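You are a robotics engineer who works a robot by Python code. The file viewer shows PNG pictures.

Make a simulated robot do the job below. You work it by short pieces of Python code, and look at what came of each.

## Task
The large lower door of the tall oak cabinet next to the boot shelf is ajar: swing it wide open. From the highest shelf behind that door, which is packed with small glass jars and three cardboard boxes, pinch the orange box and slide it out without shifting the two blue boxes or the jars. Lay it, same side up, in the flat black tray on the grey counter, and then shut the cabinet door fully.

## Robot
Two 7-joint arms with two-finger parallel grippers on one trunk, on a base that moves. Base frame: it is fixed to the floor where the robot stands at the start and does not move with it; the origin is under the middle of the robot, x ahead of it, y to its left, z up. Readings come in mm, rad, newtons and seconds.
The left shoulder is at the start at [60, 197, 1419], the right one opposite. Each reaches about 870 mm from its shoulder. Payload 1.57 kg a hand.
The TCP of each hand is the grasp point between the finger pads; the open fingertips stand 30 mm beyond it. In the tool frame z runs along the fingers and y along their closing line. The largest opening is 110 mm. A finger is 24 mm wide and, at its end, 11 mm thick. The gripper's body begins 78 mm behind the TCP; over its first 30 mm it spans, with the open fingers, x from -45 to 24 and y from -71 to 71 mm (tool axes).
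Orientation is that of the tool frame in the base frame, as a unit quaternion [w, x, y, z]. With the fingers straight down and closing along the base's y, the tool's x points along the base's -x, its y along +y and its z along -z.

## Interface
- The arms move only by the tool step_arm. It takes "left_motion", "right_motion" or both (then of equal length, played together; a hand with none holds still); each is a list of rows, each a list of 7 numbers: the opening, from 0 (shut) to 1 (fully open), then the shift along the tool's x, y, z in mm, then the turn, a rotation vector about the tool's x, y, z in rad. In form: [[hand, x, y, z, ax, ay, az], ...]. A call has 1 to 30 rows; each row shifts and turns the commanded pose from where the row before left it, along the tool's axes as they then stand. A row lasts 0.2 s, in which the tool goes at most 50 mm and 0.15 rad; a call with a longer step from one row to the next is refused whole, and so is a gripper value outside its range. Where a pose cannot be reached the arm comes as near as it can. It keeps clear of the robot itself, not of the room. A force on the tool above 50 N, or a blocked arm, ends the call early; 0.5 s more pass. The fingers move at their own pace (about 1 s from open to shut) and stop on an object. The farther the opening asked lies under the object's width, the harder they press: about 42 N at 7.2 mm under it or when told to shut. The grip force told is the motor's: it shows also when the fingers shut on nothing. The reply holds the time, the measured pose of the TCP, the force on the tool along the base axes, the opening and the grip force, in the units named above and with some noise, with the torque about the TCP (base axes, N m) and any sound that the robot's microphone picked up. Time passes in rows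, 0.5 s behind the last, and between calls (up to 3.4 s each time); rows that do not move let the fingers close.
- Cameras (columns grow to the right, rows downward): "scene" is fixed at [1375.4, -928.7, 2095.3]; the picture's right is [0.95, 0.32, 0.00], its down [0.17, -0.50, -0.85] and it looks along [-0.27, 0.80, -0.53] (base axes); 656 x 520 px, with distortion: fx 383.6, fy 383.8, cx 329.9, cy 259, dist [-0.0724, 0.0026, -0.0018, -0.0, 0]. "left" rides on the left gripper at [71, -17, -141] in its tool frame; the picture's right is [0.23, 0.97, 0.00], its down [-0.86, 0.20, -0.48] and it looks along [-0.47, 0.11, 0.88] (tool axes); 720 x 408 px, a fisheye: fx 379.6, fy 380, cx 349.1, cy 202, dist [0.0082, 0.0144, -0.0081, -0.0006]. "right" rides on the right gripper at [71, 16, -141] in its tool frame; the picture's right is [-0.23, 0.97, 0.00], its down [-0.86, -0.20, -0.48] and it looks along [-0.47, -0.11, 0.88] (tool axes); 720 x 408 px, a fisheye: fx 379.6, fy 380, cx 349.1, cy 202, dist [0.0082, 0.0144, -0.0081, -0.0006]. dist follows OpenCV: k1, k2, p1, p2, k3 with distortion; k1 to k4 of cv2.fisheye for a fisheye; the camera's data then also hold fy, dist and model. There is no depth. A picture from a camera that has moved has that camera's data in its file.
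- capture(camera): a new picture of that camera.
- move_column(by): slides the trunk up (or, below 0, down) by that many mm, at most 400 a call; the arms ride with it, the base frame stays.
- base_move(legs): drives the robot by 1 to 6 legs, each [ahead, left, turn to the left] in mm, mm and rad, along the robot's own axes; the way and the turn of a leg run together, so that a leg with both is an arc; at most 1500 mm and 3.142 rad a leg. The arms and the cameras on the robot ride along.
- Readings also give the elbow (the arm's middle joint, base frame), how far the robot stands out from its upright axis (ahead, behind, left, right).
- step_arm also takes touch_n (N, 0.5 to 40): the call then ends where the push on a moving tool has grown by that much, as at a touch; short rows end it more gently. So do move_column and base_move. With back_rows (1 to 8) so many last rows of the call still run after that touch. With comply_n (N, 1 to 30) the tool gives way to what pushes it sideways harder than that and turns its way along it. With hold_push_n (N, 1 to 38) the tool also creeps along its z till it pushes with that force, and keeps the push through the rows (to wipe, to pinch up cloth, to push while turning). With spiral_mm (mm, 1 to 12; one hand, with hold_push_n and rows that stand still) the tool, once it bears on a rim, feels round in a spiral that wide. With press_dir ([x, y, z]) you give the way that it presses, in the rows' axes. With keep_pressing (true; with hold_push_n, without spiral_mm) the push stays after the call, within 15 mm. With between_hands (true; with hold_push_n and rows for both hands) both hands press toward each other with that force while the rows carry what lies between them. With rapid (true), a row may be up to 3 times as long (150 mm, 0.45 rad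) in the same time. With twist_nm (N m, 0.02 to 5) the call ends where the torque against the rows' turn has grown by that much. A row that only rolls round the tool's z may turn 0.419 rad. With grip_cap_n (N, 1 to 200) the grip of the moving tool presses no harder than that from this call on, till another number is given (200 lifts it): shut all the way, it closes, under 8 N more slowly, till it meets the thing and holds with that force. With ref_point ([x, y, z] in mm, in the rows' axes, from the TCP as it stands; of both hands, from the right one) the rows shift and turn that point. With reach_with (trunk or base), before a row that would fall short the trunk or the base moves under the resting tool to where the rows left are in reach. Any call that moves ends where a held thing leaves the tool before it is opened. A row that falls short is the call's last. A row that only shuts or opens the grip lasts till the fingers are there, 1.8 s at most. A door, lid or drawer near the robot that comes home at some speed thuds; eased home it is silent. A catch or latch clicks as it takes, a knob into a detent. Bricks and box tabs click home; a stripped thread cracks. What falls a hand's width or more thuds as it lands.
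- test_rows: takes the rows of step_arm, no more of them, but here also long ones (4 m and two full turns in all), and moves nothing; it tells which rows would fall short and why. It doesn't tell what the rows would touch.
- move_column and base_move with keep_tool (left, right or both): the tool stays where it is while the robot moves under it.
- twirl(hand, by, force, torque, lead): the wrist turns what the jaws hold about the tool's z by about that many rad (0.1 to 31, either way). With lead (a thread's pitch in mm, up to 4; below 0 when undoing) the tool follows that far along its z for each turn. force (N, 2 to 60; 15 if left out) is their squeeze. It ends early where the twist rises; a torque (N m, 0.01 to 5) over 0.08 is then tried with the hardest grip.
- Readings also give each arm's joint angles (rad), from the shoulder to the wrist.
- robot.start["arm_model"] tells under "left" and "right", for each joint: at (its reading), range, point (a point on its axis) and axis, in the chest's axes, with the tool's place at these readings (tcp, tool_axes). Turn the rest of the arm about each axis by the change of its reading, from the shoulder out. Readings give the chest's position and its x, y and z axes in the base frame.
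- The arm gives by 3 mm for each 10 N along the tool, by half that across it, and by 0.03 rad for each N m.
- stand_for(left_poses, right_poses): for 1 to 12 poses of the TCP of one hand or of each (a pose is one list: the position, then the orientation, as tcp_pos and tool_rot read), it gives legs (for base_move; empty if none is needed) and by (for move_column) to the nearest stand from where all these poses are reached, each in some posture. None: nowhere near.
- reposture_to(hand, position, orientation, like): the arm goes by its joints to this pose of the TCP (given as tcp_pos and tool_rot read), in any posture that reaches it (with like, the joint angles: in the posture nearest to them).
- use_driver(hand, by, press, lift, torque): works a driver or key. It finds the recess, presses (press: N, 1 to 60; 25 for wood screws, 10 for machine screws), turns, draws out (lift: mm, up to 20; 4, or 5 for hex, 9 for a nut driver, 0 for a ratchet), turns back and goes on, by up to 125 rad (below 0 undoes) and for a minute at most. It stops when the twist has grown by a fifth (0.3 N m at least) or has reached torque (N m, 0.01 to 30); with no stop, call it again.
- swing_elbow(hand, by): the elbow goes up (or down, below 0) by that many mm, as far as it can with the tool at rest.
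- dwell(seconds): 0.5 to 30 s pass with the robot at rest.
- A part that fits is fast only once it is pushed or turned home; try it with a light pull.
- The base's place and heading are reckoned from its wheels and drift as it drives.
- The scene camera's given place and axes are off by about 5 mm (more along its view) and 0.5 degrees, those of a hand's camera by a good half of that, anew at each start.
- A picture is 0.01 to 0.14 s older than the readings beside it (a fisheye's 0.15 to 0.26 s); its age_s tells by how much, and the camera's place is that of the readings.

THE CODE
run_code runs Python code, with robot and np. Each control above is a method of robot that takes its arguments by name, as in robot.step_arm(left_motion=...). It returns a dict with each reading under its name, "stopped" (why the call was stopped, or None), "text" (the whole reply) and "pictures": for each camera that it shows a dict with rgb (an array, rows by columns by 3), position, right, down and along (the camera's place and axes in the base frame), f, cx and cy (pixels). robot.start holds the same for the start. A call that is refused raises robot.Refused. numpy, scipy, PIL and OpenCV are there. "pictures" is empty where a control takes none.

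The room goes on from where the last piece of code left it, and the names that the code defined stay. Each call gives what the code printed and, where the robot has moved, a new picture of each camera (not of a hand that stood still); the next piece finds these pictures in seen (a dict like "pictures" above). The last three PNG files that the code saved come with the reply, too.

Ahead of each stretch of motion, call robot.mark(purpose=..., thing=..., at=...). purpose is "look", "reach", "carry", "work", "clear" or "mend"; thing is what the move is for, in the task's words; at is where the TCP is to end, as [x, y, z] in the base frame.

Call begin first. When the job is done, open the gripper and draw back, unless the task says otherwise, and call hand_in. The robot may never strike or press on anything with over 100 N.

Request:
begin()

```text
The code runs in /workdir/runs/start0.
clock: 0.0
left_tcp_pos: [341.8, 289.4, 1001.9]
left_tool_rot: [0.001, 0.0, 1.0, 0.001]
left_contact_force: [-0.2, 0.5, -0.4]
left_torque: [0.01, -0.01, -0.01]
left_gripper_width: 110.0
left_grip_force: 0.0
left_joint angles: [0.344, 1.021, 0.005, 2.169, -0.012, -0.044, -0.328]
left_elbow: [325.7, 290.3, 1548.4]
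right_tcp_pos: [377.7, -19.6, 1000.4]
right_tool_rot: [0.001, 0.001, 1.0, 0.001]
right_contact_force: [-0.2, -0.3, 1.2]
right_torque: [0.01, -0.01, 0.01]
right_gripper_width: 110.0
right_grip_force: 0.1
right_joint angles: [-0.538, 1.054, -0.012, 1.923, 0.03, 0.171, 0.501]
right_elbow: [304.6, -49.3, 1539.9]
trunk travel left (down, up): [-914.0, 76.0]
robot x, y, heading: [-1.7, 2.4, 0.0]
stands out: [429.0, 301.0, 360.0, 300.0]
chest position: [-6.4, -10.5, 1420.0]
chest axes: [[1.0, -0.0001, 0.004], [0.0001, 1.0, 0.0077], [-0.004, -0.0077, 1.0]]
at 0 s; pictures: scene, right, left
```

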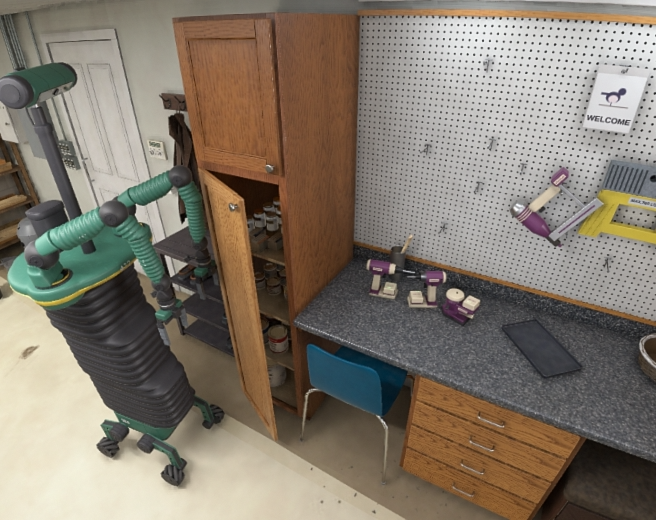

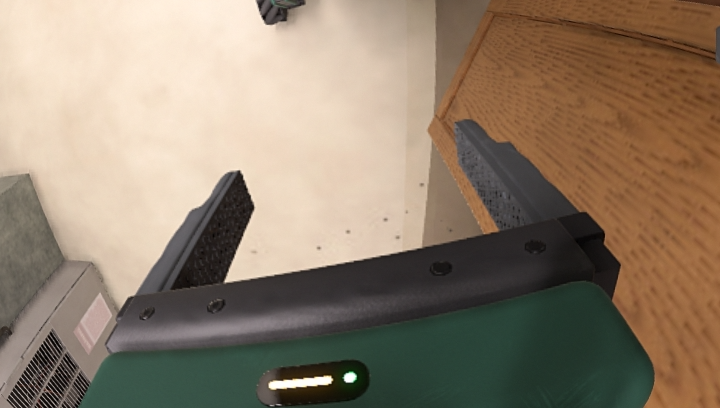

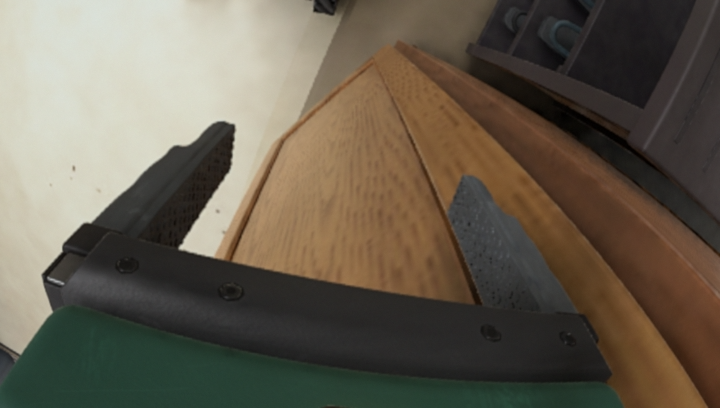

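```python
import numpy as np, cv2, json
from PIL import Image
s=robot.start
print(s.keys())
for k,v in s.items():
    if k not in ('pictures','text'): print(k, v)
for c,p in s['pictures'].items():
    print(c,{k:v for k,v in p.items() if k!='rgb'})
P0=s['pictures']
im=P0['scene']['rgb']
Image.fromarray(im).resize((656*2,520*2),Image.LANCZOS).save('scene2.png')
Image.fromarray(im[140:460,150:370]).resize((220*4,320*4),Image.LANCZOS).save('crop.png')
import os; print(os.getcwd(), os.listdir('.'))
```

```text
dict_keys(['stopped', 'text', 'clock', 'left_tcp_pos', 'left_tool_rot', 'left_contact_force', 'left_torque', 'left_gripper_width', 'left_grip_force', 'left_joint angles', 'left_elbow', 'right_tcp_pos', 'right_tool_rot', 'right_contact_force', 'right_torque', 'right_gripper_width', 'right_grip_force', 'right_joint angles', 'right_elbow', 'trunk travel left (down, up)', 'robot x, y, heading', 'stands out', 'chest position', 'chest axes', 'pictures', 'arm_model'])
stopped None
clock 0.0
left_tcp_pos [341.8, 289.4, 1001.9]
left_tool_rot [0.001, 0.0, 1.0, 0.001]
left_contact_force [-0.2, 0.5, -0.4]
left_torque [0.01, -0.01, -0.01]
left_gripper_width 110.0
left_grip_force 0.0
left_joint angles [0.344, 1.021, 0.005, 2.169, -0.012, -0.044, -0.328]
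left_elbow [325.7, 290.3, 1548.4]
right_tcp_pos [377.7, -19.6, 1000.4]
right_tool_rot [0.001, 0.001, 1.0, 0.001]
right_contact_force [-0.2, -0.3, 1.2]
right_torque [0.01, -0.01, 0.01]
right_gripper_width 110.0
right_grip_force 0.1
right_joint angles [-0.538, 1.054, -0.012, 1.923, 0.03, 0.171, 0.501]
right_elbow [304.6, -49.3, 1539.9]
trunk travel left (down, up) [-914.0, 76.0]
robot x, y, heading [-1.7, 2.4, 0.0]
stands out [429.0, 301.0, 360.0, 300.0]
chest position [-6.4, -10.5, 1420.0]
chest axes [[1.0, -0.0001, 0.004], [0.0001, 1.0, 0.0077], [-0.004, -0.0077, 1.0]]
arm_model {'left': {'at': [0.344, 1.02084, 0.00506, 2.16944, -0.01239, -0.04416, -0.32882], 'range': [[-2.25147, 2.25147], [-0.31416, 2.70526], [-2.56563, 2.56563], [0.03491, 2.56563], [-2.86234, 2.86234], [-2.00713, 2.00713], [-3.00197, 3.00197]], 'point': [[65.3, 207.3, -102.3], [65.7, 208.1, -2.3], [140.7, 235.3, 45.9], [333.0, 304.5, 128.0], [361.6, 313.6, 27.2], [351.5, 307.7, -182.9], [351.0, 306.7, -252.9]], 'axis': [[0.004, 0.0077, 1.0], [-0.3373, 0.9414, -0.0059], [-0.8047, -0.2916, -0.5172], [-0.3348, 0.9422, -0.0102], [0.0484, 0.028, 0.9984], [-0.3231, 0.9463, -0.0109], [0.0066, 0.0138, 0.9999]], 'slides': [False, False, False, False, False, False, False], 'tcp': [349.9, 304.4, -425.8], 'tool_axes': [[-1.0, -0.0001, 0.0066], [-0.0002, 0.9999, -0.0138], [-0.0066, -0.0138, -0.9999]]}, 'right': {'at': [-0.53721, 1.05366, -0.01152, 1.923, 0.03054, 0.17052, 0.50091], 'range': [[-2.25147, 2.25147], [-0.31416, 2.70526], [-2.56563, 2.56563], [0.03491, 2.56563], [-2.86234, 2.86234], [-2.00713, 2.00713], [-3.00197, 3.00197]], 'point': [[65.3, -187.0, -99.3], [65.7, -186.2, 0.7], [135.5, -144.4, 46.2], [313.5, -38.5, 121.3], [357.7, -14.1, 29.1], [387.7, 0.0, -178.6], [387.3, -1.0, -248.6]], 'axis': [[-0.004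, -0.0077, -1.0], [-0.5117, 0.8592, -0.0046], [0.7488, 0.4486, 0.4879], [-0.5068, 0.8619, -0.0147], [0.1426, 0.067, -0.9875], [-0.4806, 0.8769, -0.0099], [-0.0063, -0.0147, -0.9999]], 'slides': [False, False, False, False, False, False, False], 'tcp': [386.2, -3.5, -421.6], 'tool_axes': [[-1.0, -0.0003, 0.0063], [-0.0004, 0.9999, -0.0147], [-0.0063, -0.0147, -0.9999]]}}
scene {'position': array([1375.4, -928.7, 2095.3]), 'right': array([0.9482, 0.3177, 0.    ]), 'down': array([ 0.168 , -0.5015, -0.8487]), 'along': array([-0.2696,  0.8047, -0.5289]), 'f': 383.6, 'cx': 329.9, 'cy': 259.0, 'fy': 383.8, 'dist': array([-0.0724,  0.0026, -0.0018, -0.    ,  0.    ]), 'model': 'radial', 'age_s': 0.059}
right {'position': array([ 306. ,   -1.2, 1141.9]), 'right': array([0.2259, 0.9742, 0.0011]), 'down': array([ 0.8546, -0.1986,  0.4799]), 'along': array([ 0.4677, -0.1074, -0.8774]), 'f': 379.6, 'cx': 349.1, 'cy': 202.0, 'fy': 380.0, 'dist': array([ 0.0082,  0.0144, -0.0081, -0.0006]), 'model': 'fisheye', 'age_s': 0.23}
left {'position': array([ 271.7,  272.3, 1142.8]), 'right': array([-0.227 ,  0.9738,  0.0013]), 'down': array([0.8545, 0.1986, 0.48  ]), 'along': array([ 0.4672,  0.1101, -0.8773]), 'f': 379.6, 'cx': 349.1, 'cy': 202.0, 'fy': 380.0, 'dist': array([ 0.0082,  0.0144, -0.0081, -0.0006]), 'model': 'fisheye', 'age_s': 0.214}
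/workdir/runs/start0 ['now.json', 'crop.png', '.link', 'scene2.png', '.new', '.mark', '.shown', 'printed.txt', 'pics']
at 0 s; pictures: scene2.png, crop.png
```

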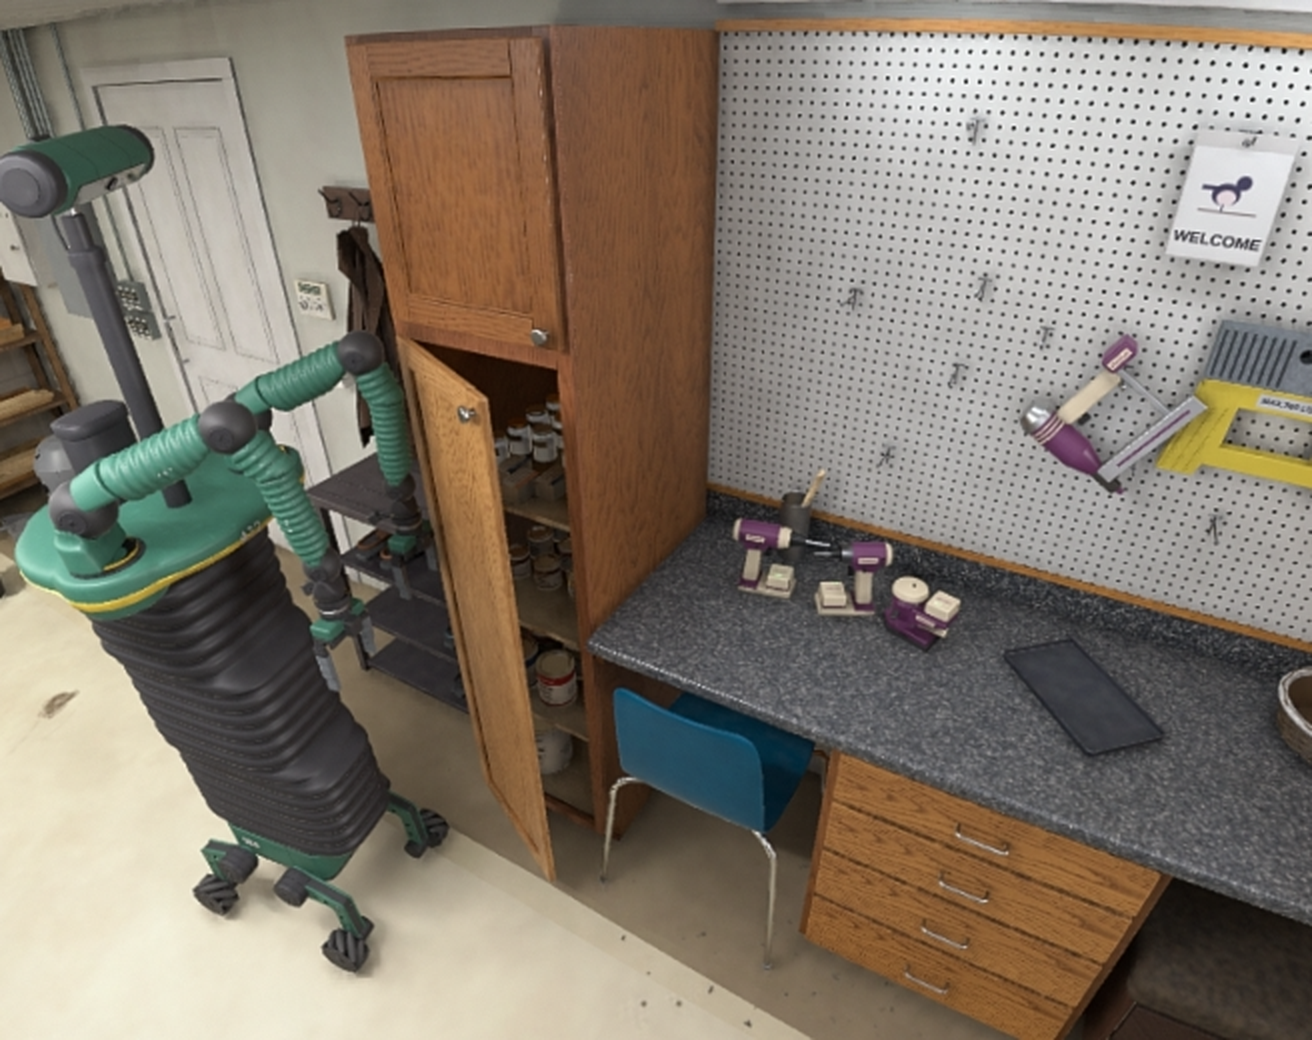

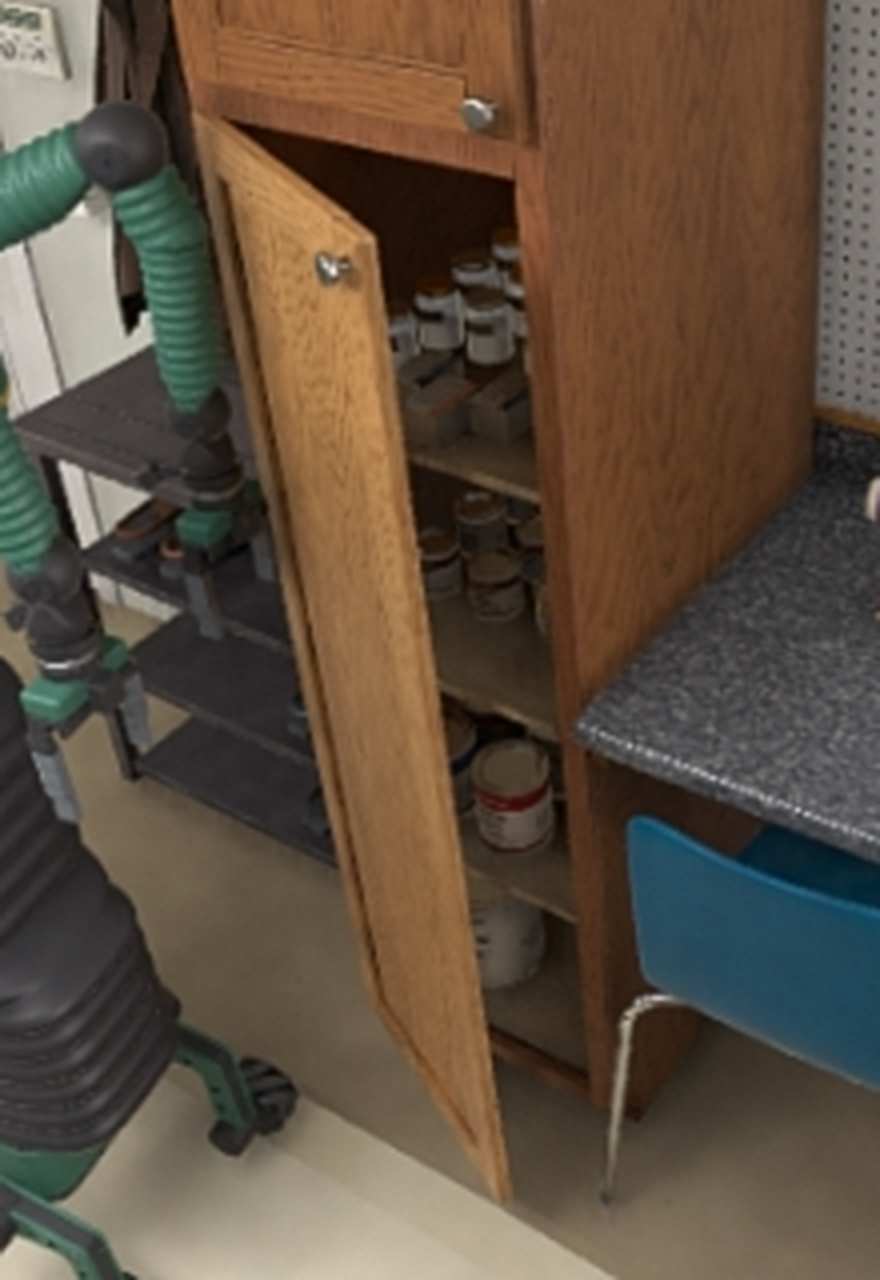

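```python
from scipy.spatial.transform import Rotation as Rot, Slerp
from scipy.optimize import least_squares
np.set_printoptions(precision=3,suppress=True,linewidth=160)
def Kof(p): return np.array([[p['f'],0,p['cx']],[0,p.get('fy',p['f']),p['cy']],[0,0,1.]])
def Rof(p): return np.array([p['right'],p['down'],p['along']],float).T
def ray(p,u,v):
    pts=np.array([[[u,v]]],float)
    if p['model']=='fisheye':
        x=(u-p['cx'])/p['f']; y=(v-p['cy'])/p['fy']; td=np.hypot(x,y); k=p['dist']; t=td
        for _ in range(20):
            t=t-(t*(1+k[0]*t**2+k[1]*t**4+k[2]*t**6+k[3]*t**8)-td)/(1+3*k[0]*t**2+5*k[1]*t**4+7*k[2]*t**6+9*k[3]*t**8)
        d=np.array([np.sin(t)*x/max(td,1e-9),np.sin(t)*y/max(td,1e-9),np.cos(t)])
    else:
        q=cv2.undistortPointsIter(pts,Kof(p),np.array(p['dist'],float),None,None,(3,50,1e-9))[0,0]; d=np.array([q[0],q[1],1.])
    d=Rof(p)@d
    return np.array(p['position'],float), d/np.linalg.norm(d)
def proj(p,X):
    X=np.atleast_2d(np.array(X,float)); c=(X-p['position'])@Rof(p)
    if p['model']=='fisheye':
        r=np.hypot(c[:,0],c[:,1]); t=np.arctan2(r,c[:,2]); k=p['dist']
        td=t*(1+k[0]*t**2+k[1]*t**4+k[2]*t**6+k[3]*t**8)
        o=np.c_[p['cx']+p['f']*td*c[:,0]/np.maximum(r,1e-9),p['cy']+p['fy']*td*c[:,1]/np.maximum(r,1e-9)]
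    else:
        o=cv2.projectPoints(c,np.zeros(3),np.zeros(3),Kof(p),np.array(p['dist'],float))[0][:,0]
    return o if len(o)>1 else o[0]
def hit(p,u,v,ax,val):
    o,d=ray(p,u,v); return o+d*(val-o[ax])/d[ax]
def tri(obs):
    A=np.zeros((3,3));b=np.zeros(3)
    for p,u,v in obs:
        o,d=ray(p,u,v); M=np.eye(3)-np.outer(d,d); A+=M;b+=M@o
    X=np.linalg.solve(A,b)
    return X,[np.round(proj(p,X)-[u,v],1) for p,u,v in obs]
def crop(p,x0,y0,x1,y1,k,name,gam=1.0,grid=10,pts=None):
    im=p['rgb'] if isinstance(p,dict) else p
    a=(255*(im[y0:y1,x0:x1]/255.)**gam).astype(np.uint8)
    a=cv2.resize(a,None,fx=k,fy=k,interpolation=cv2.INTER_CUBIC)
    for x in range((x0//grid+1)*grid,x1,grid):
        X=int((x-x0+.5)*k); cv2.line(a,(X,0),(X,8),(255,255,0),1); cv2.line(a,(X,a.shape[0]-8),(X,a.shape[0]),(255,255,0),1)
        if x%(2*grid)==0: cv2.putText(a,str(x),(X-12,20),0,.4,(255,255,0),1)
    for y in range((y0//grid+1)*grid,y1,grid):
        Y=int((y-y0+.5)*k); cv2.line(a,(0,Y),(8,Y),(255,255,0),1); cv2.line(a,(a.shape[1]-8,Y),(a.shape[1],Y),(255,255,0),1)
        if y%(2*grid)==0: cv2.putText(a,str(y),(10,Y+4),0,.4,(255,255,0),1)
    if pts is not None:
        for q in np.atleast_2d(pts):
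            cv2.circle(a,(int((q[0]-x0+.5)*k),int((q[1]-y0+.5)*k)),2,(0,255,255),-1)
    Image.fromarray(a).save(name)
# average several scene frames to cut noise
fr=[robot.capture(camera='scene') for _ in range(6)]
print(fr[0].keys())
S=dict(P0['scene']); S['rgb']=np.mean([f['pictures']['scene']['rgb'] for f in fr],0).astype(np.uint8)
crop(S,190,150,310,280,8,'a.png',0.7)
crop(S,220,340,340,460,8,'b.png',0.7)
for n,(u,v) in dict(chairleg=(301.5,440),chair2=(383.5,483),cabcorner=(309,419),wheelFR=(173,484),wheelFL=(210,426),wheelBR=(107,455),tape1=(230,416),tape2=(405,519)).items():
    print(n,hit(S,u,v,2,0))
```

```text
dict_keys(['stopped', 'text', 'taken', 'pictures'])
chairleg [793.366 277.472   0.   ]
chair2 [1311.08   176.433    0.   ]
cabcorner [783.558 427.187   0.   ]
wheelFR [ 234.133 -206.165    0.   ]
wheelFL [225.303 178.194   0.   ]
wheelBR [-236.932 -204.284    0.   ]
tape1 [304.974 283.572   0.   ]
tape2 [1454.865   26.413    0.   ]
at 0 s; pictures: a.png, b.png
```

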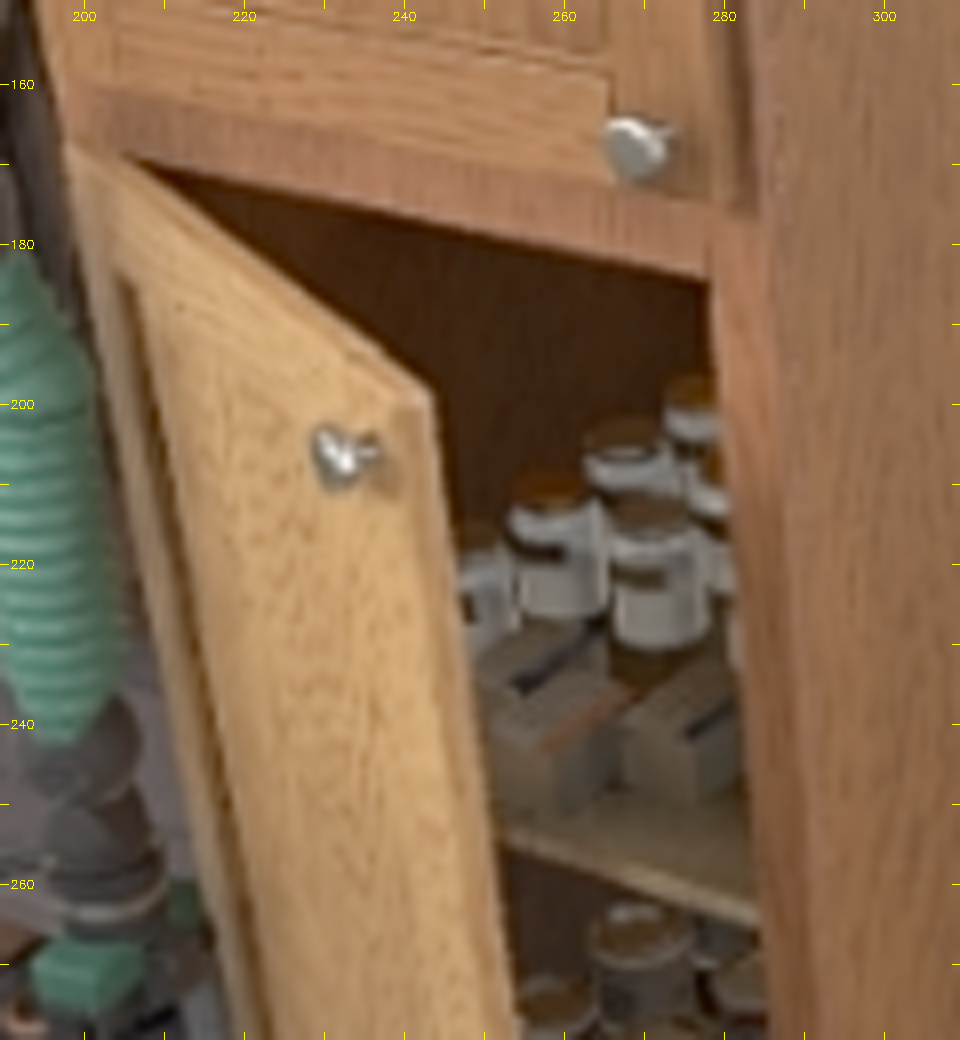

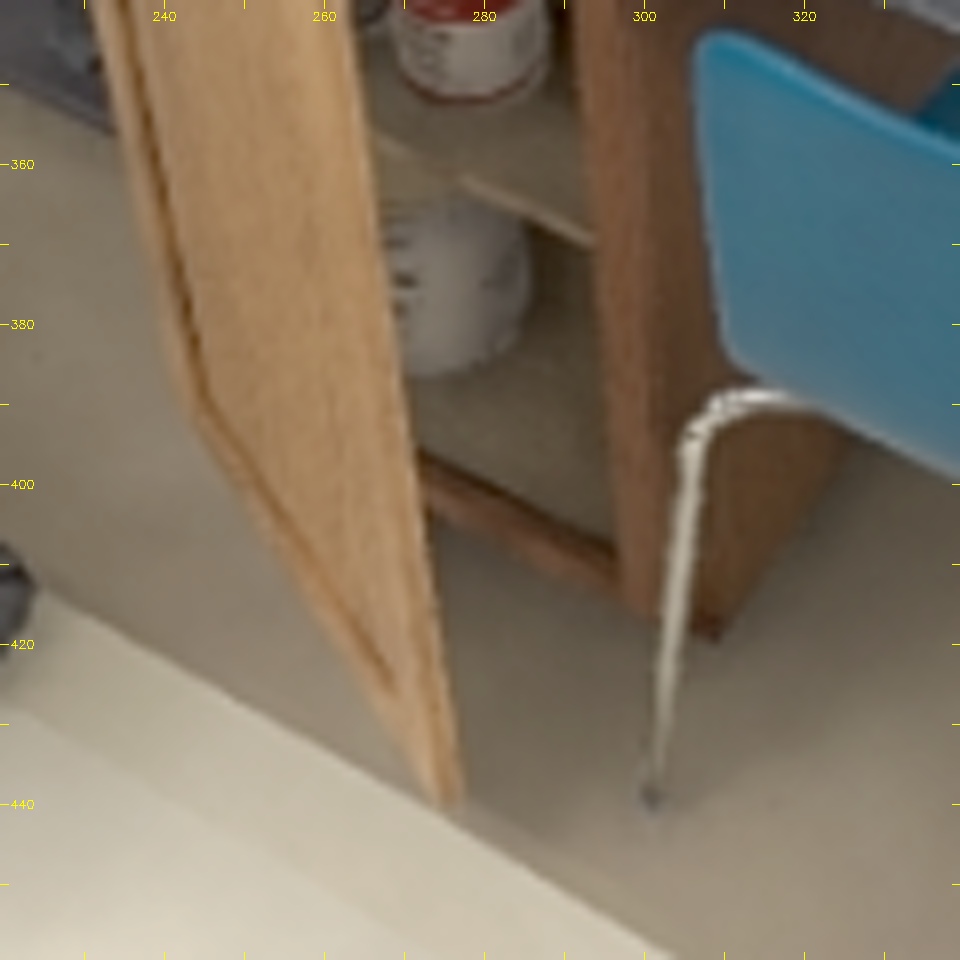

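```python
L0=P0['left'];R0=P0['right']
crop(L0,250,10,490,190,5,'a.png',0.7)
crop(R0,390,0,630,180,5,'b.png',0.7)
crop(S,160,0,380,200,5,'c.png',0.8)
print(tri([(S,274.5,441),(R0,428,130)]))
print(tri([(S,243.5,393),(L0,393,45)]))
def dirl(a,b,z=1000):
    A=hit(S,*a,2,z);B=hit(S,*b,2,z);d=B-A;return np.degrees(np.arctan2(d[1],d[0])),A,B
print('counter front',dirl((296,322),(655,452),900))
print('counter back',dirl((355,242),(655,320),1000))
print('cab rail',dirl((206,169.5),(278,184.5),1450))
print('cab side',dirl((296,320),(353,259),900))
print('door top',dirl((199,168),(242,200),1450))
print('door bot',dirl((243.5,393),(274.5,441),100))
```

```text
(array([680.908, 151.893, 111.408]), [array([-0.8,  0.8]), array([2. , 0.8])])
(array([336.627, 414.561,  79.984]), [array([-0.6,  0.3]), array([0.8, 1.2])])
counter front (np.float64(-10.116269543421394), array([792.706, 311.687, 900.   ]), array([2213.648,   58.162,  900.   ]))
counter back (np.float64(-9.803590937313617), array([ 896.131,  961.149, 1000.   ]), array([2373.09 ,  705.939, 1000.   ]))
cab rail (np.float64(-10.310683164791453), array([ 162.026,  677.404, 1450.   ]), array([ 610.618,  595.795, 1450.   ]))
cab side (np.float64(79.93633032980577), array([787.228, 324.76 , 900.   ]), array([895.196, 933.122, 900.   ]))
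door top (np.float64(-35.26232767553708), array([ 112.081,  687.187, 1450.   ]), array([ 541.97 ,  383.233, 1450.   ]))
door bot (np.float64(-36.050999720890445), array([349.353, 404.436, 100.   ]), array([679.249, 164.304, 100.   ]))
at 0 s; pictures: a.png, b.png, c.png
```

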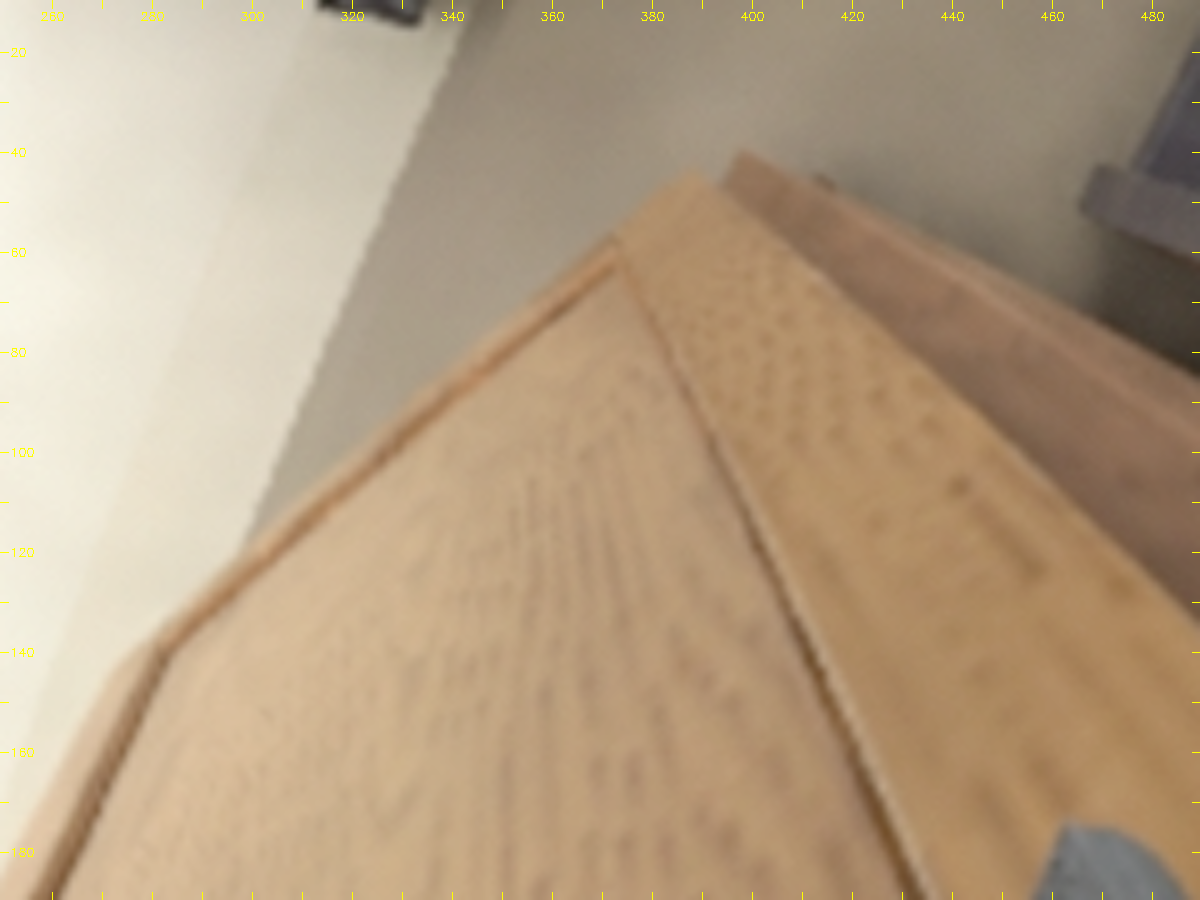

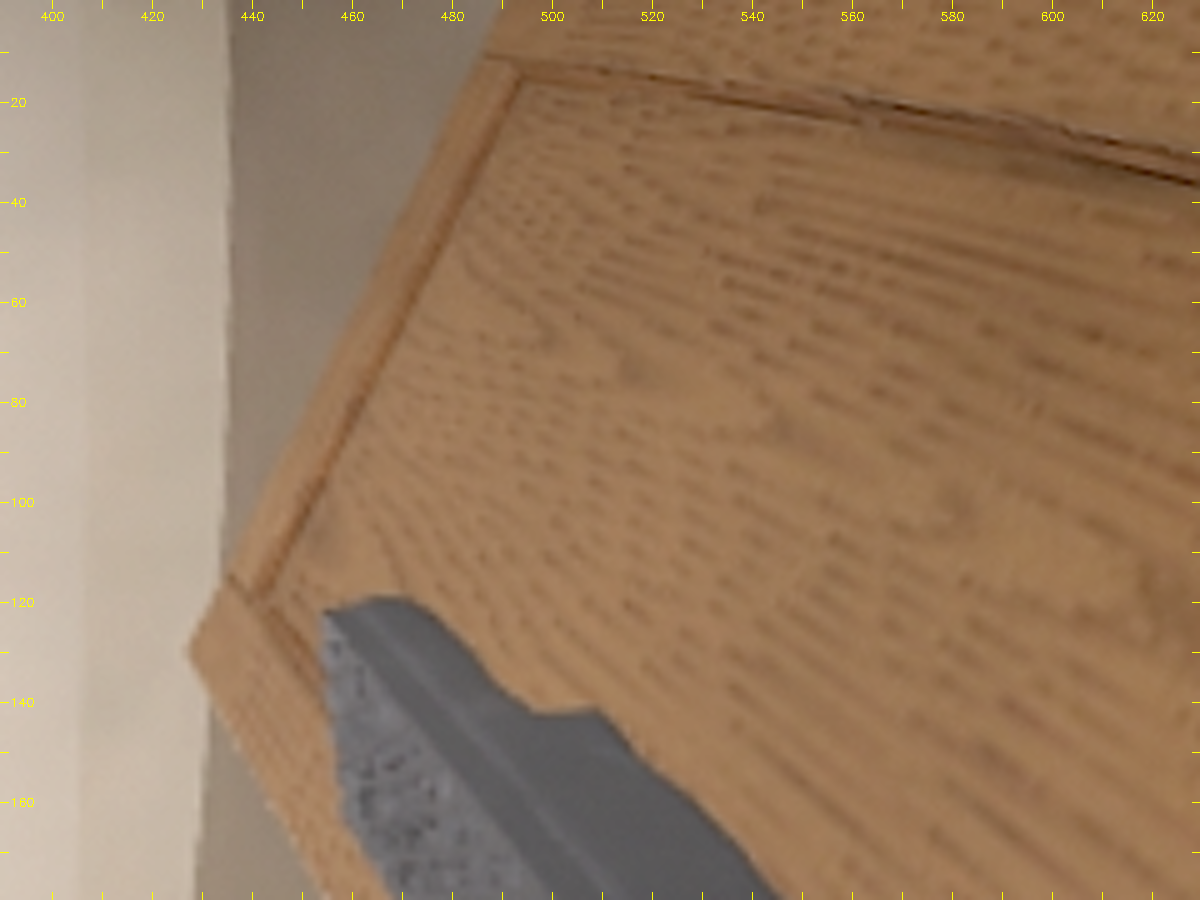

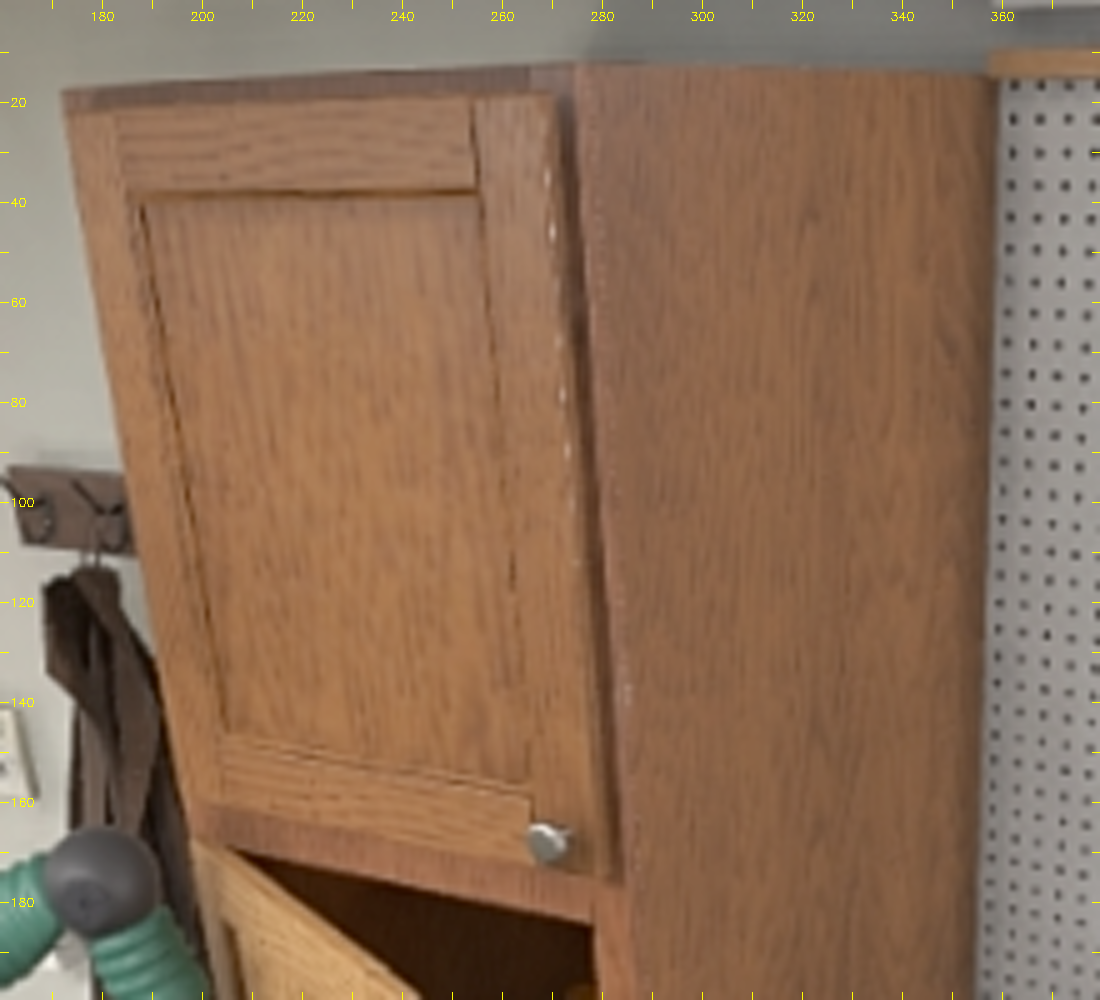

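```python
TH=np.radians(-10.1)
EA=np.array([np.cos(TH),np.sin(TH),0]);EB=np.array([-np.sin(TH),np.cos(TH),0]);EZ=np.array([0,0,1.])
RM=np.array([EA,EB,EZ]).T
def toR(X): return np.array(X,float)@RM
def toB(X): return np.array(X,float)@RM.T
def hitR(p,u,v,ax,val):
    o,d=ray(p,u,v); o=toR(o);d=toR(d); return o+d*(val-o[ax])/d[ax]
def lineres(p,u,v,A,B):
    o,d=ray(p,u,v); n=np.cross(A-o,B-o); n/=np.linalg.norm(n); return 380*(n@d)
def res(x):
    ha,hb,w,ang,z0,z1=x
    H0=toB([ha,hb,z0]);H1=toB([ha,hb,z1]);F0=toB([ha+w*np.cos(ang),hb-w*np.sin(ang),z0]);F1=F0+[0,0,z1-z0]
    r=[proj(S,H0)-[243,392.5],proj(S,F0)-[274.3,441],proj(S,H1)-[198.3,167.7],proj(S,F1)-[239.5,200.3],proj(L0,H0)-[388,43.5],proj(R0,F0)-[426.7,130],proj(L0,F0)-[272.5,143]]
    r=list(np.concatenate(r))
    r+=[lineres(L0,489,133,H0,H1),lineres(L0,700,398,H0,H1),lineres(R0,454,179,F0,F1),lineres(L0,215,256,F0,F1)]
    return np.array(r)
o=least_squares(res,[270,460,420,0.45,110,1500]);print(o.x,np.degrees(o.x[3]),o.fun.round(1))
print('cab bottom corner',toR(hit(S,309,419.5,2,0)))
for b in (460,480,500):
    print(b,[hitR(S,u,v,1,b).round() for u,v in [(275,12),(285,176),(278,184.5),(297,410),(302,417.5),(172,18),(206,169.5)]])
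    print('  left',[hitR(L0,u,v,1,b).round() for u,v in [(398,40),(489,90)]])
```

```text
[ 257.235  449.081  432.042    0.457  111.126 1565.602] 26.20729521711887 [-2.7 -0.5 -1.6  2.5 -0.6  0.2 -1.3  0.1  1.2  0.5 -0.3  1.2  0.4 -0.2 -1.2  0.4  0.3  1.2]
cab bottom corner [698.37  554.882   0.   ]
460 [array([ 705.,  460., 2134.]), array([ 706.,  460., 1600.]), array([ 671.,  460., 1560.]), array([682., 460., 197.]), array([714., 460., 148.]), array([ 241.,  460., 2130.]), array([ 295.,  460., 1561.])]
  left [array([237., 460., 151.]), array([229., 460., 810.])]
480 [array([ 690.,  480., 2135.]), array([ 692.,  480., 1592.]), array([ 656.,  480., 1551.]), array([667., 480., 164.]), array([699., 480., 114.]), array([ 219.,  480., 2131.]), array([ 273.,  480., 1552.])]
  left [array([239., 480.,  14.]), array([230., 480., 763.])]
500 [array([ 676.,  500., 2136.]), array([ 678.,  500., 1583.]), array([ 641.,  500., 1541.]), array([652., 500., 130.]), array([685., 500.,  79.]), array([ 196.,  500., 2131.]), array([ 251.,  500., 1542.])]
  left [array([ 241.,  500., -124.]), array([231., 500., 717.])]
at 0 s; pictures: none, as the robot has not moved
```

```python
crop(R0,0,140,240,408,4,'a.png',0.8)
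crop(S,480,300,620,400,8,'b.png',0.7)
crop(L0,440,0,720,260,4,'c.png',0.6)
for n,(u,v) in dict(g1=(28,174),g2=(0,177),ac1=(92,262),ac2=(65,261),ac3=(120,312),ac4=(0,345)).items():
    print(n,[hitR(R0,u,v,2,z).round() for z in (0,300,600)])
print('left dark',[hitR(L0,5,355,2,z).round() for z in (0,300,600)])
# knob
ha,hb,w,ang,z0,z1=o.x
dn=np.array([-np.sin(ang),-np.cos(ang),0]);dd=np.array([np.cos(ang),-np.sin(ang),0])
def hitdoor(u,v,off):
    oo,d=ray(S,u,v);oo=toR(oo);d=toR(d);P=np.array([ha,hb,0])+dn*off
    X=oo+d*((P-oo)@dn)/(d@dn);return X,(X-P)@dd
print('knob base',hitdoor(235.5,205.5,0),'head',hitdoor(231.3,206.7,25))
print('upper knob',hitR(S,272,166.5,1,452),hitR(S,268.7,168.2,1,425))
for b in (480,495,510): print('shelf edge',[hitR(S,u,v,1,b).round() for u,v in [(252,253),(283,262.5)]])
print('counter corner',[hitR(S,295,321,2,z).round() for z in (880,900,914,930)])
print('tray',[hitR(S,u,v,2,920).round() for u,v in [(502,326),(536,319),(581,368),(544,377)]])
print('chair',[hitR(S,u,v,2,0).round() for u,v in [(301,440),(383.5,483)]],[hitR(S,309,345,2,z).round() for z in (700,750,800)])
print('boot',[hitR(S,u,v,2,0).round() for u,v in [(183,335)]],hitR(L0,468,50,2,0))
```

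```text
g1 [array([  717., -1343.,     0.]), array([ 608., -977.,  300.]), array([ 499., -610.,  600.])]
g2 [array([  713., -1561.,     0.]), array([  605., -1137.,   300.]), array([ 497., -713.,  600.])]
ac1 [array([ 1174., -1160.,     0.]), array([ 945., -841.,  300.]), array([ 716., -523.,  600.])]
ac2 [array([ 1173., -1341.,     0.]), array([ 944., -975.,  300.]), array([ 715., -609.,  600.])]
ac3 [array([ 1483., -1139.,     0.]), array([1173., -826.,  300.]), array([ 862., -513.,  600.])]
ac4 [array([ 1999., -2633.,     0.]), array([ 1553., -1927.,   300.]), array([ 1107., -1222.,   600.])]
left dark [array([ 3057., -1332.,     0.]), array([2312., -900.,  300.]), array([1567., -467.,  600.])]
knob base (array([ 614.957,  273.004, 1534.158]), np.float64(398.7084866570045)) head (array([ 626.333,  239.54 , 1545.152]), np.float64(423.6929187165714))
upper knob [ 655.151  452.    1631.519] [ 659.995  425.    1633.725]
shelf edge [array([ 479.,  480., 1187.]), array([ 652.,  480., 1188.])]
shelf edge [array([ 465.,  495., 1175.]), array([ 641.,  495., 1176.])]
shelf edge [array([ 452.,  510., 1163.]), array([ 629.,  510., 1164.])]
counter corner [array([704., 468., 880.]), array([718., 450., 900.]), array([727., 436., 914.]), array([738., 421., 930.])]
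tray [array([1585.,  849.,  920.]), array([1724.,  977.,  920.]), array([1919.,  732.,  920.]), array([1782.,  611.,  920.])]
chair [array([730., 411.,   0.]), array([1260.,  404.,    0.])] [array([747., 517., 700.]), array([774., 474., 750.]), array([802., 432., 800.])]
boot [array([-569.,  720.,    0.])] [170.813 687.834   0.   ]
at 0 s; pictures: a.png, b.png, c.png
```

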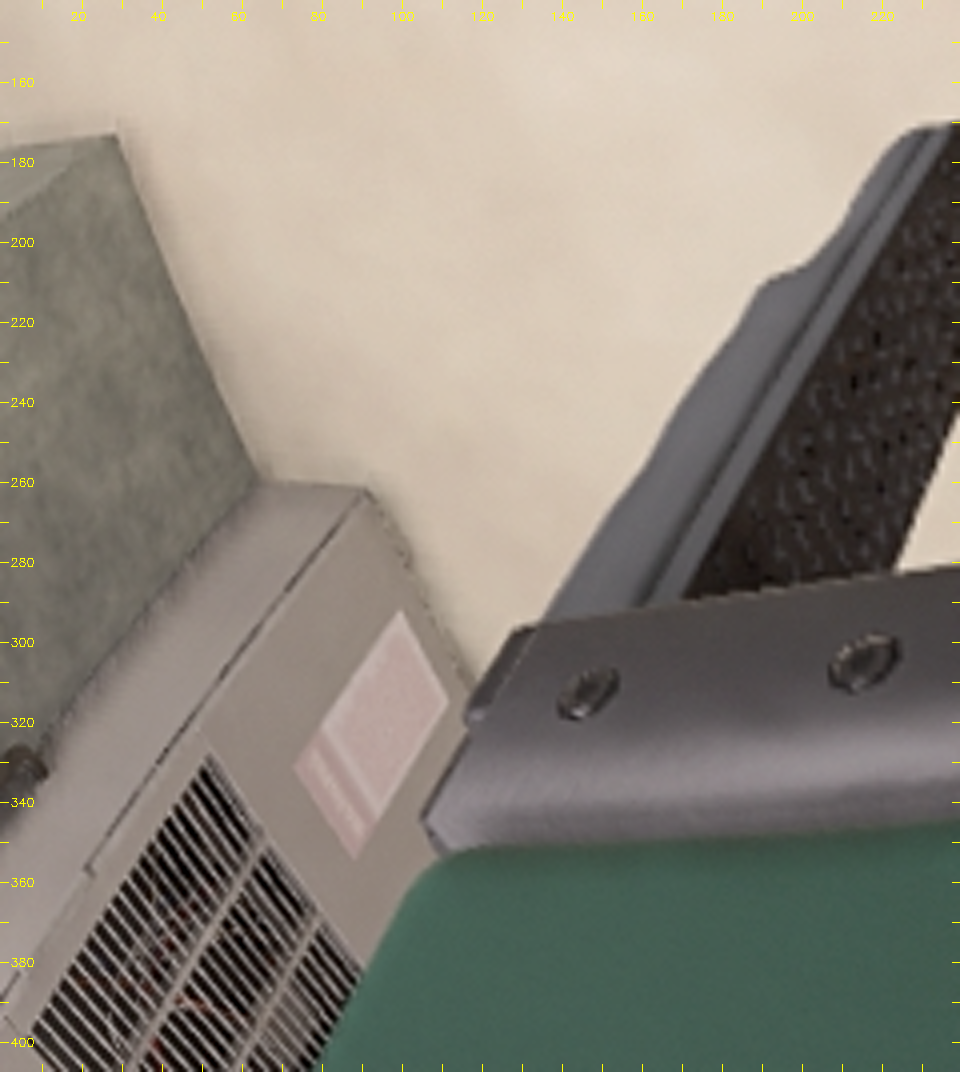

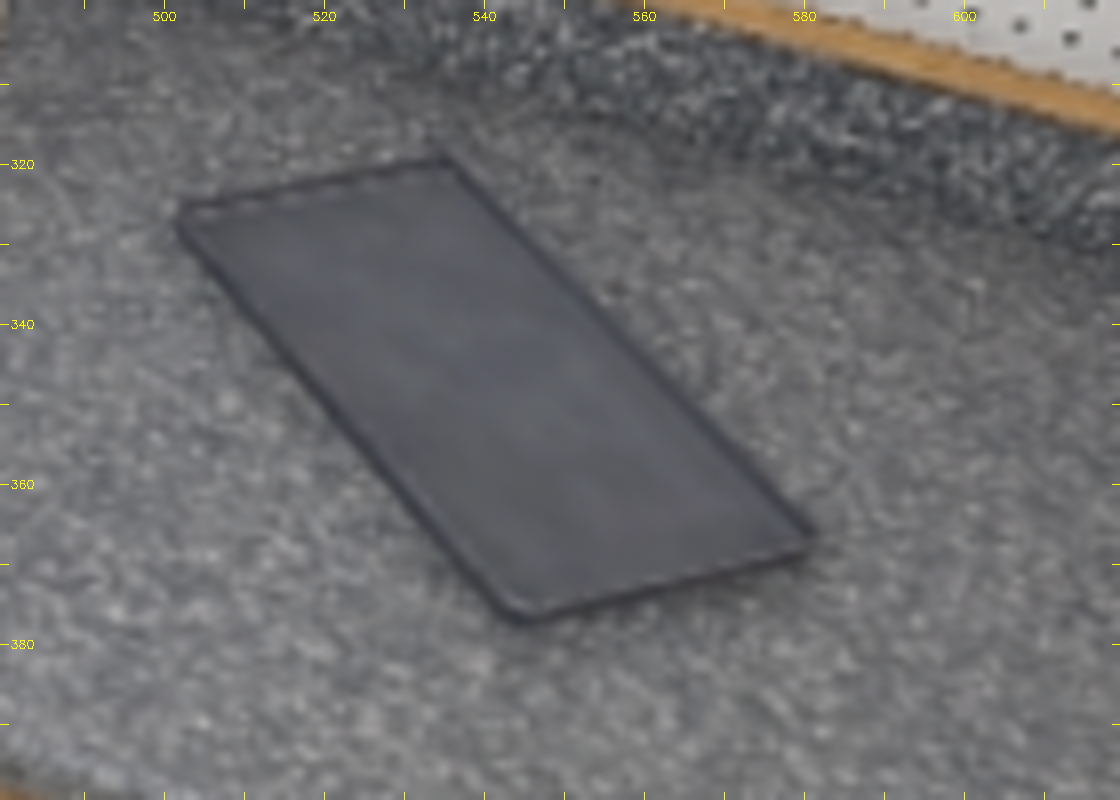

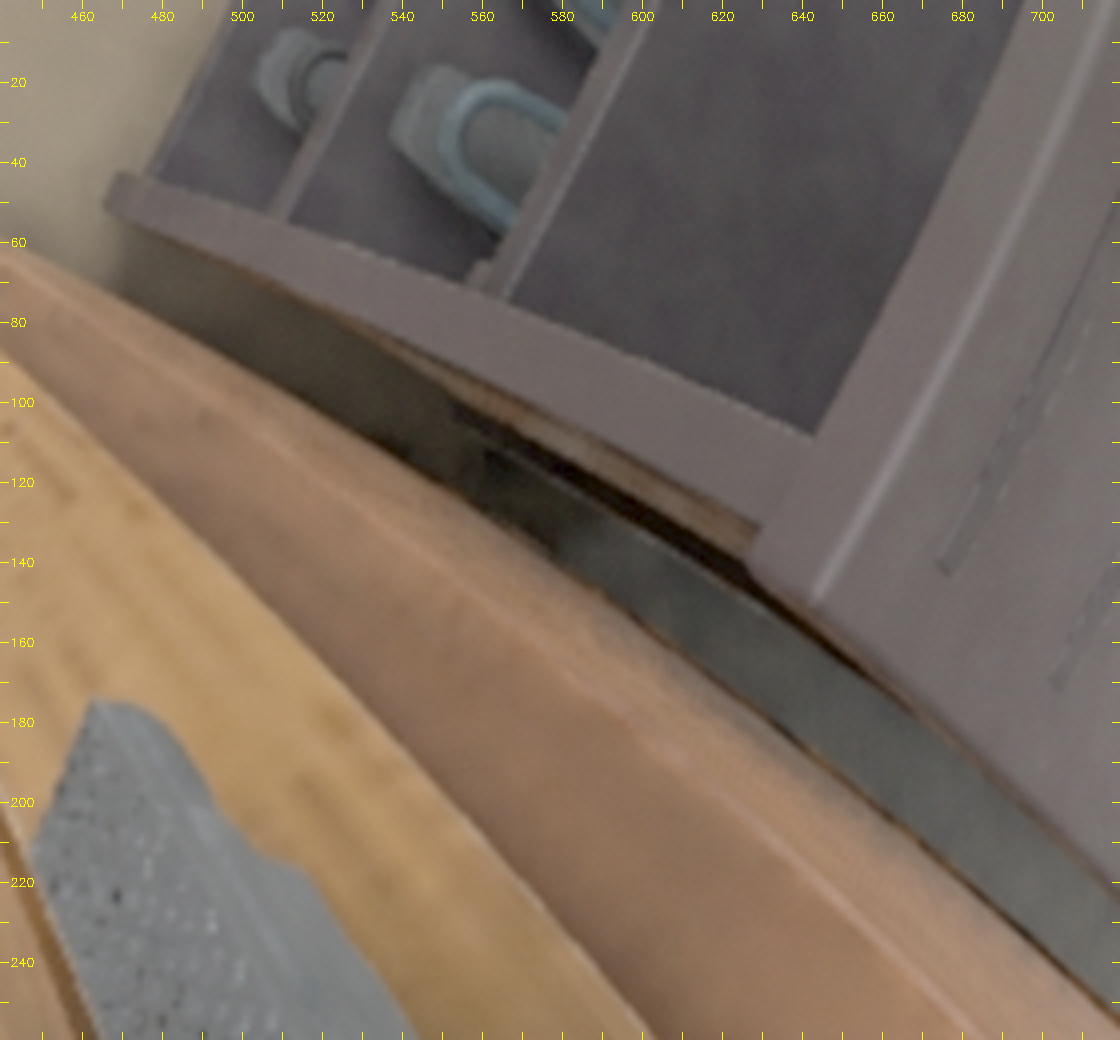

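```python
AM=s['arm_model']
def fk(h,q):
    m=AM[h];R=np.eye(3);t=np.zeros(3);pts=[]
    for i in range(7):
        p=np.array(m['point'][i]);a=np.array(m['axis'][i]);a=a/np.linalg.norm(a)
        pts.append(R@p+t)
        Ri=Rot.from_rotvec(a*(q[i]-m['at'][i])).as_matrix()
        t=R@(p-Ri@p)+t;R=R@Ri
    return R@np.array(m['tcp'])+t,R@np.array(m['tool_axes']).T,np.array(pts)
def ik(h,P,R,q0,chest):
    cp,cR=chest; Pc=cR.T@(P-cp);Rc=cR.T@R; rg=np.array(AM[h]['range']);q0=np.clip(q0,rg[:,0]+1e-3,rg[:,1]-1e-3)
    def f(q):
        p,r,_=fk(h,q);return np.r_[p-Pc,200*Rot.from_matrix(r@Rc.T).as_rotvec(),1.0*(q-q0),0.5*q[2]]
    o=least_squares(f,q0,bounds=(rg[:,0],rg[:,1]))
    pts=fk(h,o.x)[2]@cR.T+cp
    return o.x,np.linalg.norm(o.fun[:6]),pts
def chest_at(a,b,hd,z=1420):
    R=Rot.from_euler('z',np.radians(hd)+TH).as_matrix()
    return toB([a,b,z])+R@np.array([-4.7,-12.9,0]),R@np.array(s['chest axes']).T
def toolR(yaw,pitch,roll=0):
    # yaw in room frame (deg), pitch down (deg); camera on the under side
    y=np.radians(yaw)+TH;p=np.radians(pitch)
    z=np.array([np.cos(y)*np.cos(p),np.sin(y)*np.cos(p),-np.sin(p)]);yy=np.array([-np.sin(y),np.cos(y),0]);x=np.cross(yy,z)
    return np.array([x,yy,z]).T@Rot.from_euler('z',np.radians(roll)).as_matrix()
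def q2R(q): return Rot.from_quat([q[1],q[2],q[3],q[0]]).as_matrix()
def R2q(R):
    q=Rot.from_matrix(R).as_quat();return [q[3],q[0],q[1],q[2]]
crop(S,240,205,295,270,16,'a.png',0.55,grid=5)
crop(S,140,270,200,355,12,'b.png',0.6,grid=5,pts=[proj(S,R0['position']),proj(S,s['right_tcp_pos'])])
for n,(u,v) in dict(oFR=(260,252),blue2FL=(268,247.5),blue2FR=(276.5,250.5)).items(): print(n,hitR(S,u,v,2,1178))
for st in [(640,-225,115),(620,-240,110),(600,-260,105)]:
    ch=chest_at(*st);q=np.array(s['right_joint angles']);print(st)
    for P,yw,pt in [((690,270,1250),145,20),((635,310,1250),150,20),((460,120,1250),150,20),((280,55,1250),150,20),((210,55,1250),150,20),((465,400,1300),90,45),((465,590,1215),90,45)]:
        q,e,pts=ik('right',toB(P),toolR(yw,pt),q,ch);print(P,q.round(2),round(e,1),'elbow',toR(pts[3]).round(),'wrist',toR(pts[6]).round())
```

```text
oFR [ 495.933  516.597 1178.   ]
blue2FL [ 503.856  568.419 1178.   ]
blue2FR [ 555.768  564.894 1178.   ]
(640, -225, 115)
(690, 270, 1250) [ 0.46  0.69 -0.32  2.53 -1.25 -1.43  0.02] 0.0 elbow [ 811.  138. 1637.] wrist [ 823.  177. 1309.]
(635, 310, 1250) [ 0.37  0.69 -0.21  2.38 -1.18 -1.31  0.13] 0.0 elbow [ 787.  140. 1636.] wrist [ 776.  229. 1309.]
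(460, 120, 1250) [-0.4   0.91  0.05  2.57 -0.21 -1.66 -0.1 ] 55.5 elbow [ 594.   92. 1581.] wrist [ 578.   68. 1261.]
(280, 55, 1250) [-0.72  0.75  0.35  2.26  0.47 -1.17 -0.31] 0.0 elbow [ 573.   -2. 1624.] wrist [ 421.  -26. 1309.]
(210, 55, 1250) [-0.8   0.83  0.32  1.99  0.54 -1.01 -0.4 ] 0.0 elbow [ 553.  -13. 1604.] wrist [ 351.  -26. 1309.]
(465, 400, 1300) [-0.05  0.64  0.44  1.72  1.69 -0.77 -1.27] 0.0 elbow [ 683.   95. 1649.] wrist [ 465.  278. 1422.]
(465, 590, 1215) [ 0.02  1.29  0.46  0.75  1.85 -0.73 -1.89] 0.0 elbow [ 656.  189. 1476.] wrist [ 465.  468. 1337.]
(620, -240, 110)
(690, 270, 1250) [ 0.4   0.7  -0.29  2.43 -1.26 -1.39  0.1 ] 0.0 elbow [ 809.  110. 1635.] wrist [ 823.  177. 1309.]
(635, 310, 1250) [ 0.32  0.72 -0.19  2.27 -1.22 -1.28  0.21] 0.0 elbow [ 786.  116. 1630.] wrist [ 776.  229. 1309.]
(460, 120, 1250) [-0.46  0.8  -0.1   2.57 -0.42 -1.51  0.01] 44.4 elbow [ 610.   59. 1611.] wrist [ 589.   78. 1282.]
(280, 55, 1250) [-0.86  0.72  0.2   2.27  0.37 -1.11 -0.19] 0.0 elbow [ 568.  -39. 1630.] wrist [ 421.  -26. 1309.]
(210, 55, 1250) [-0.92  0.8   0.18  2.01  0.46 -0.96 -0.28] 0.0 elbow [ 548.  -48. 1611.] wrist [ 351.  -26. 1309.]
(465, 400, 1300) [-0.11  0.67  0.41  1.65  1.72 -0.73 -1.34] 0.0 elbow [ 677.   76. 1642.] wrist [ 465.  278. 1422.]
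(465, 590, 1215) [-0.1   1.47  0.54  0.35  1.97 -0.79 -2.19] 0.2 elbow [ 633.  158. 1420.] wrist [ 465.  468. 1337.]
(600, -260, 105)
(690, 270, 1250) [ 0.34  0.72 -0.27  2.3  -1.29 -1.35  0.19] 0.0 elbow [ 805.   80. 1630.] wrist [ 823.  177. 1309.]
(635, 310, 1250) [ 0.26  0.76 -0.18  2.14 -1.26 -1.25  0.3 ] 0.0 elbow [ 783.   89. 1621.] wrist [ 776.  229. 1309.]
(460, 120, 1250) [-0.4   0.72 -0.08  2.57 -0.51 -1.39  0.  ] 26.9 elbow [ 637.   34. 1630.] wrist [ 596.   66. 1297.]
(280, 55, 1250) [-0.84  0.72  0.19  2.28  0.25 -1.1  -0.17] 0.0 elbow [ 568.  -51. 1631.] wrist [ 421.  -26. 1309.]
(210, 55, 1250) [-0.92  0.8   0.18  2.02  0.35 -0.94 -0.25] 0.0 elbow [ 547.  -61. 1612.] wrist [ 351.  -26. 1309.]
(465, 400, 1300) [-0.08  0.75  0.5   1.55  1.69 -0.75 -1.44] 0.0 elbow [ 681.   65. 1626.] wrist [ 465.  278. 1422.]
(465, 590, 1215) [-0.17  1.54  0.63  0.23  1.93 -0.74 -2.3 ] 18.3 elbow [ 628.  125. 1400.] wrist [ 478.  450. 1332.]
at 0 s; pictures: a.png, b.png
```

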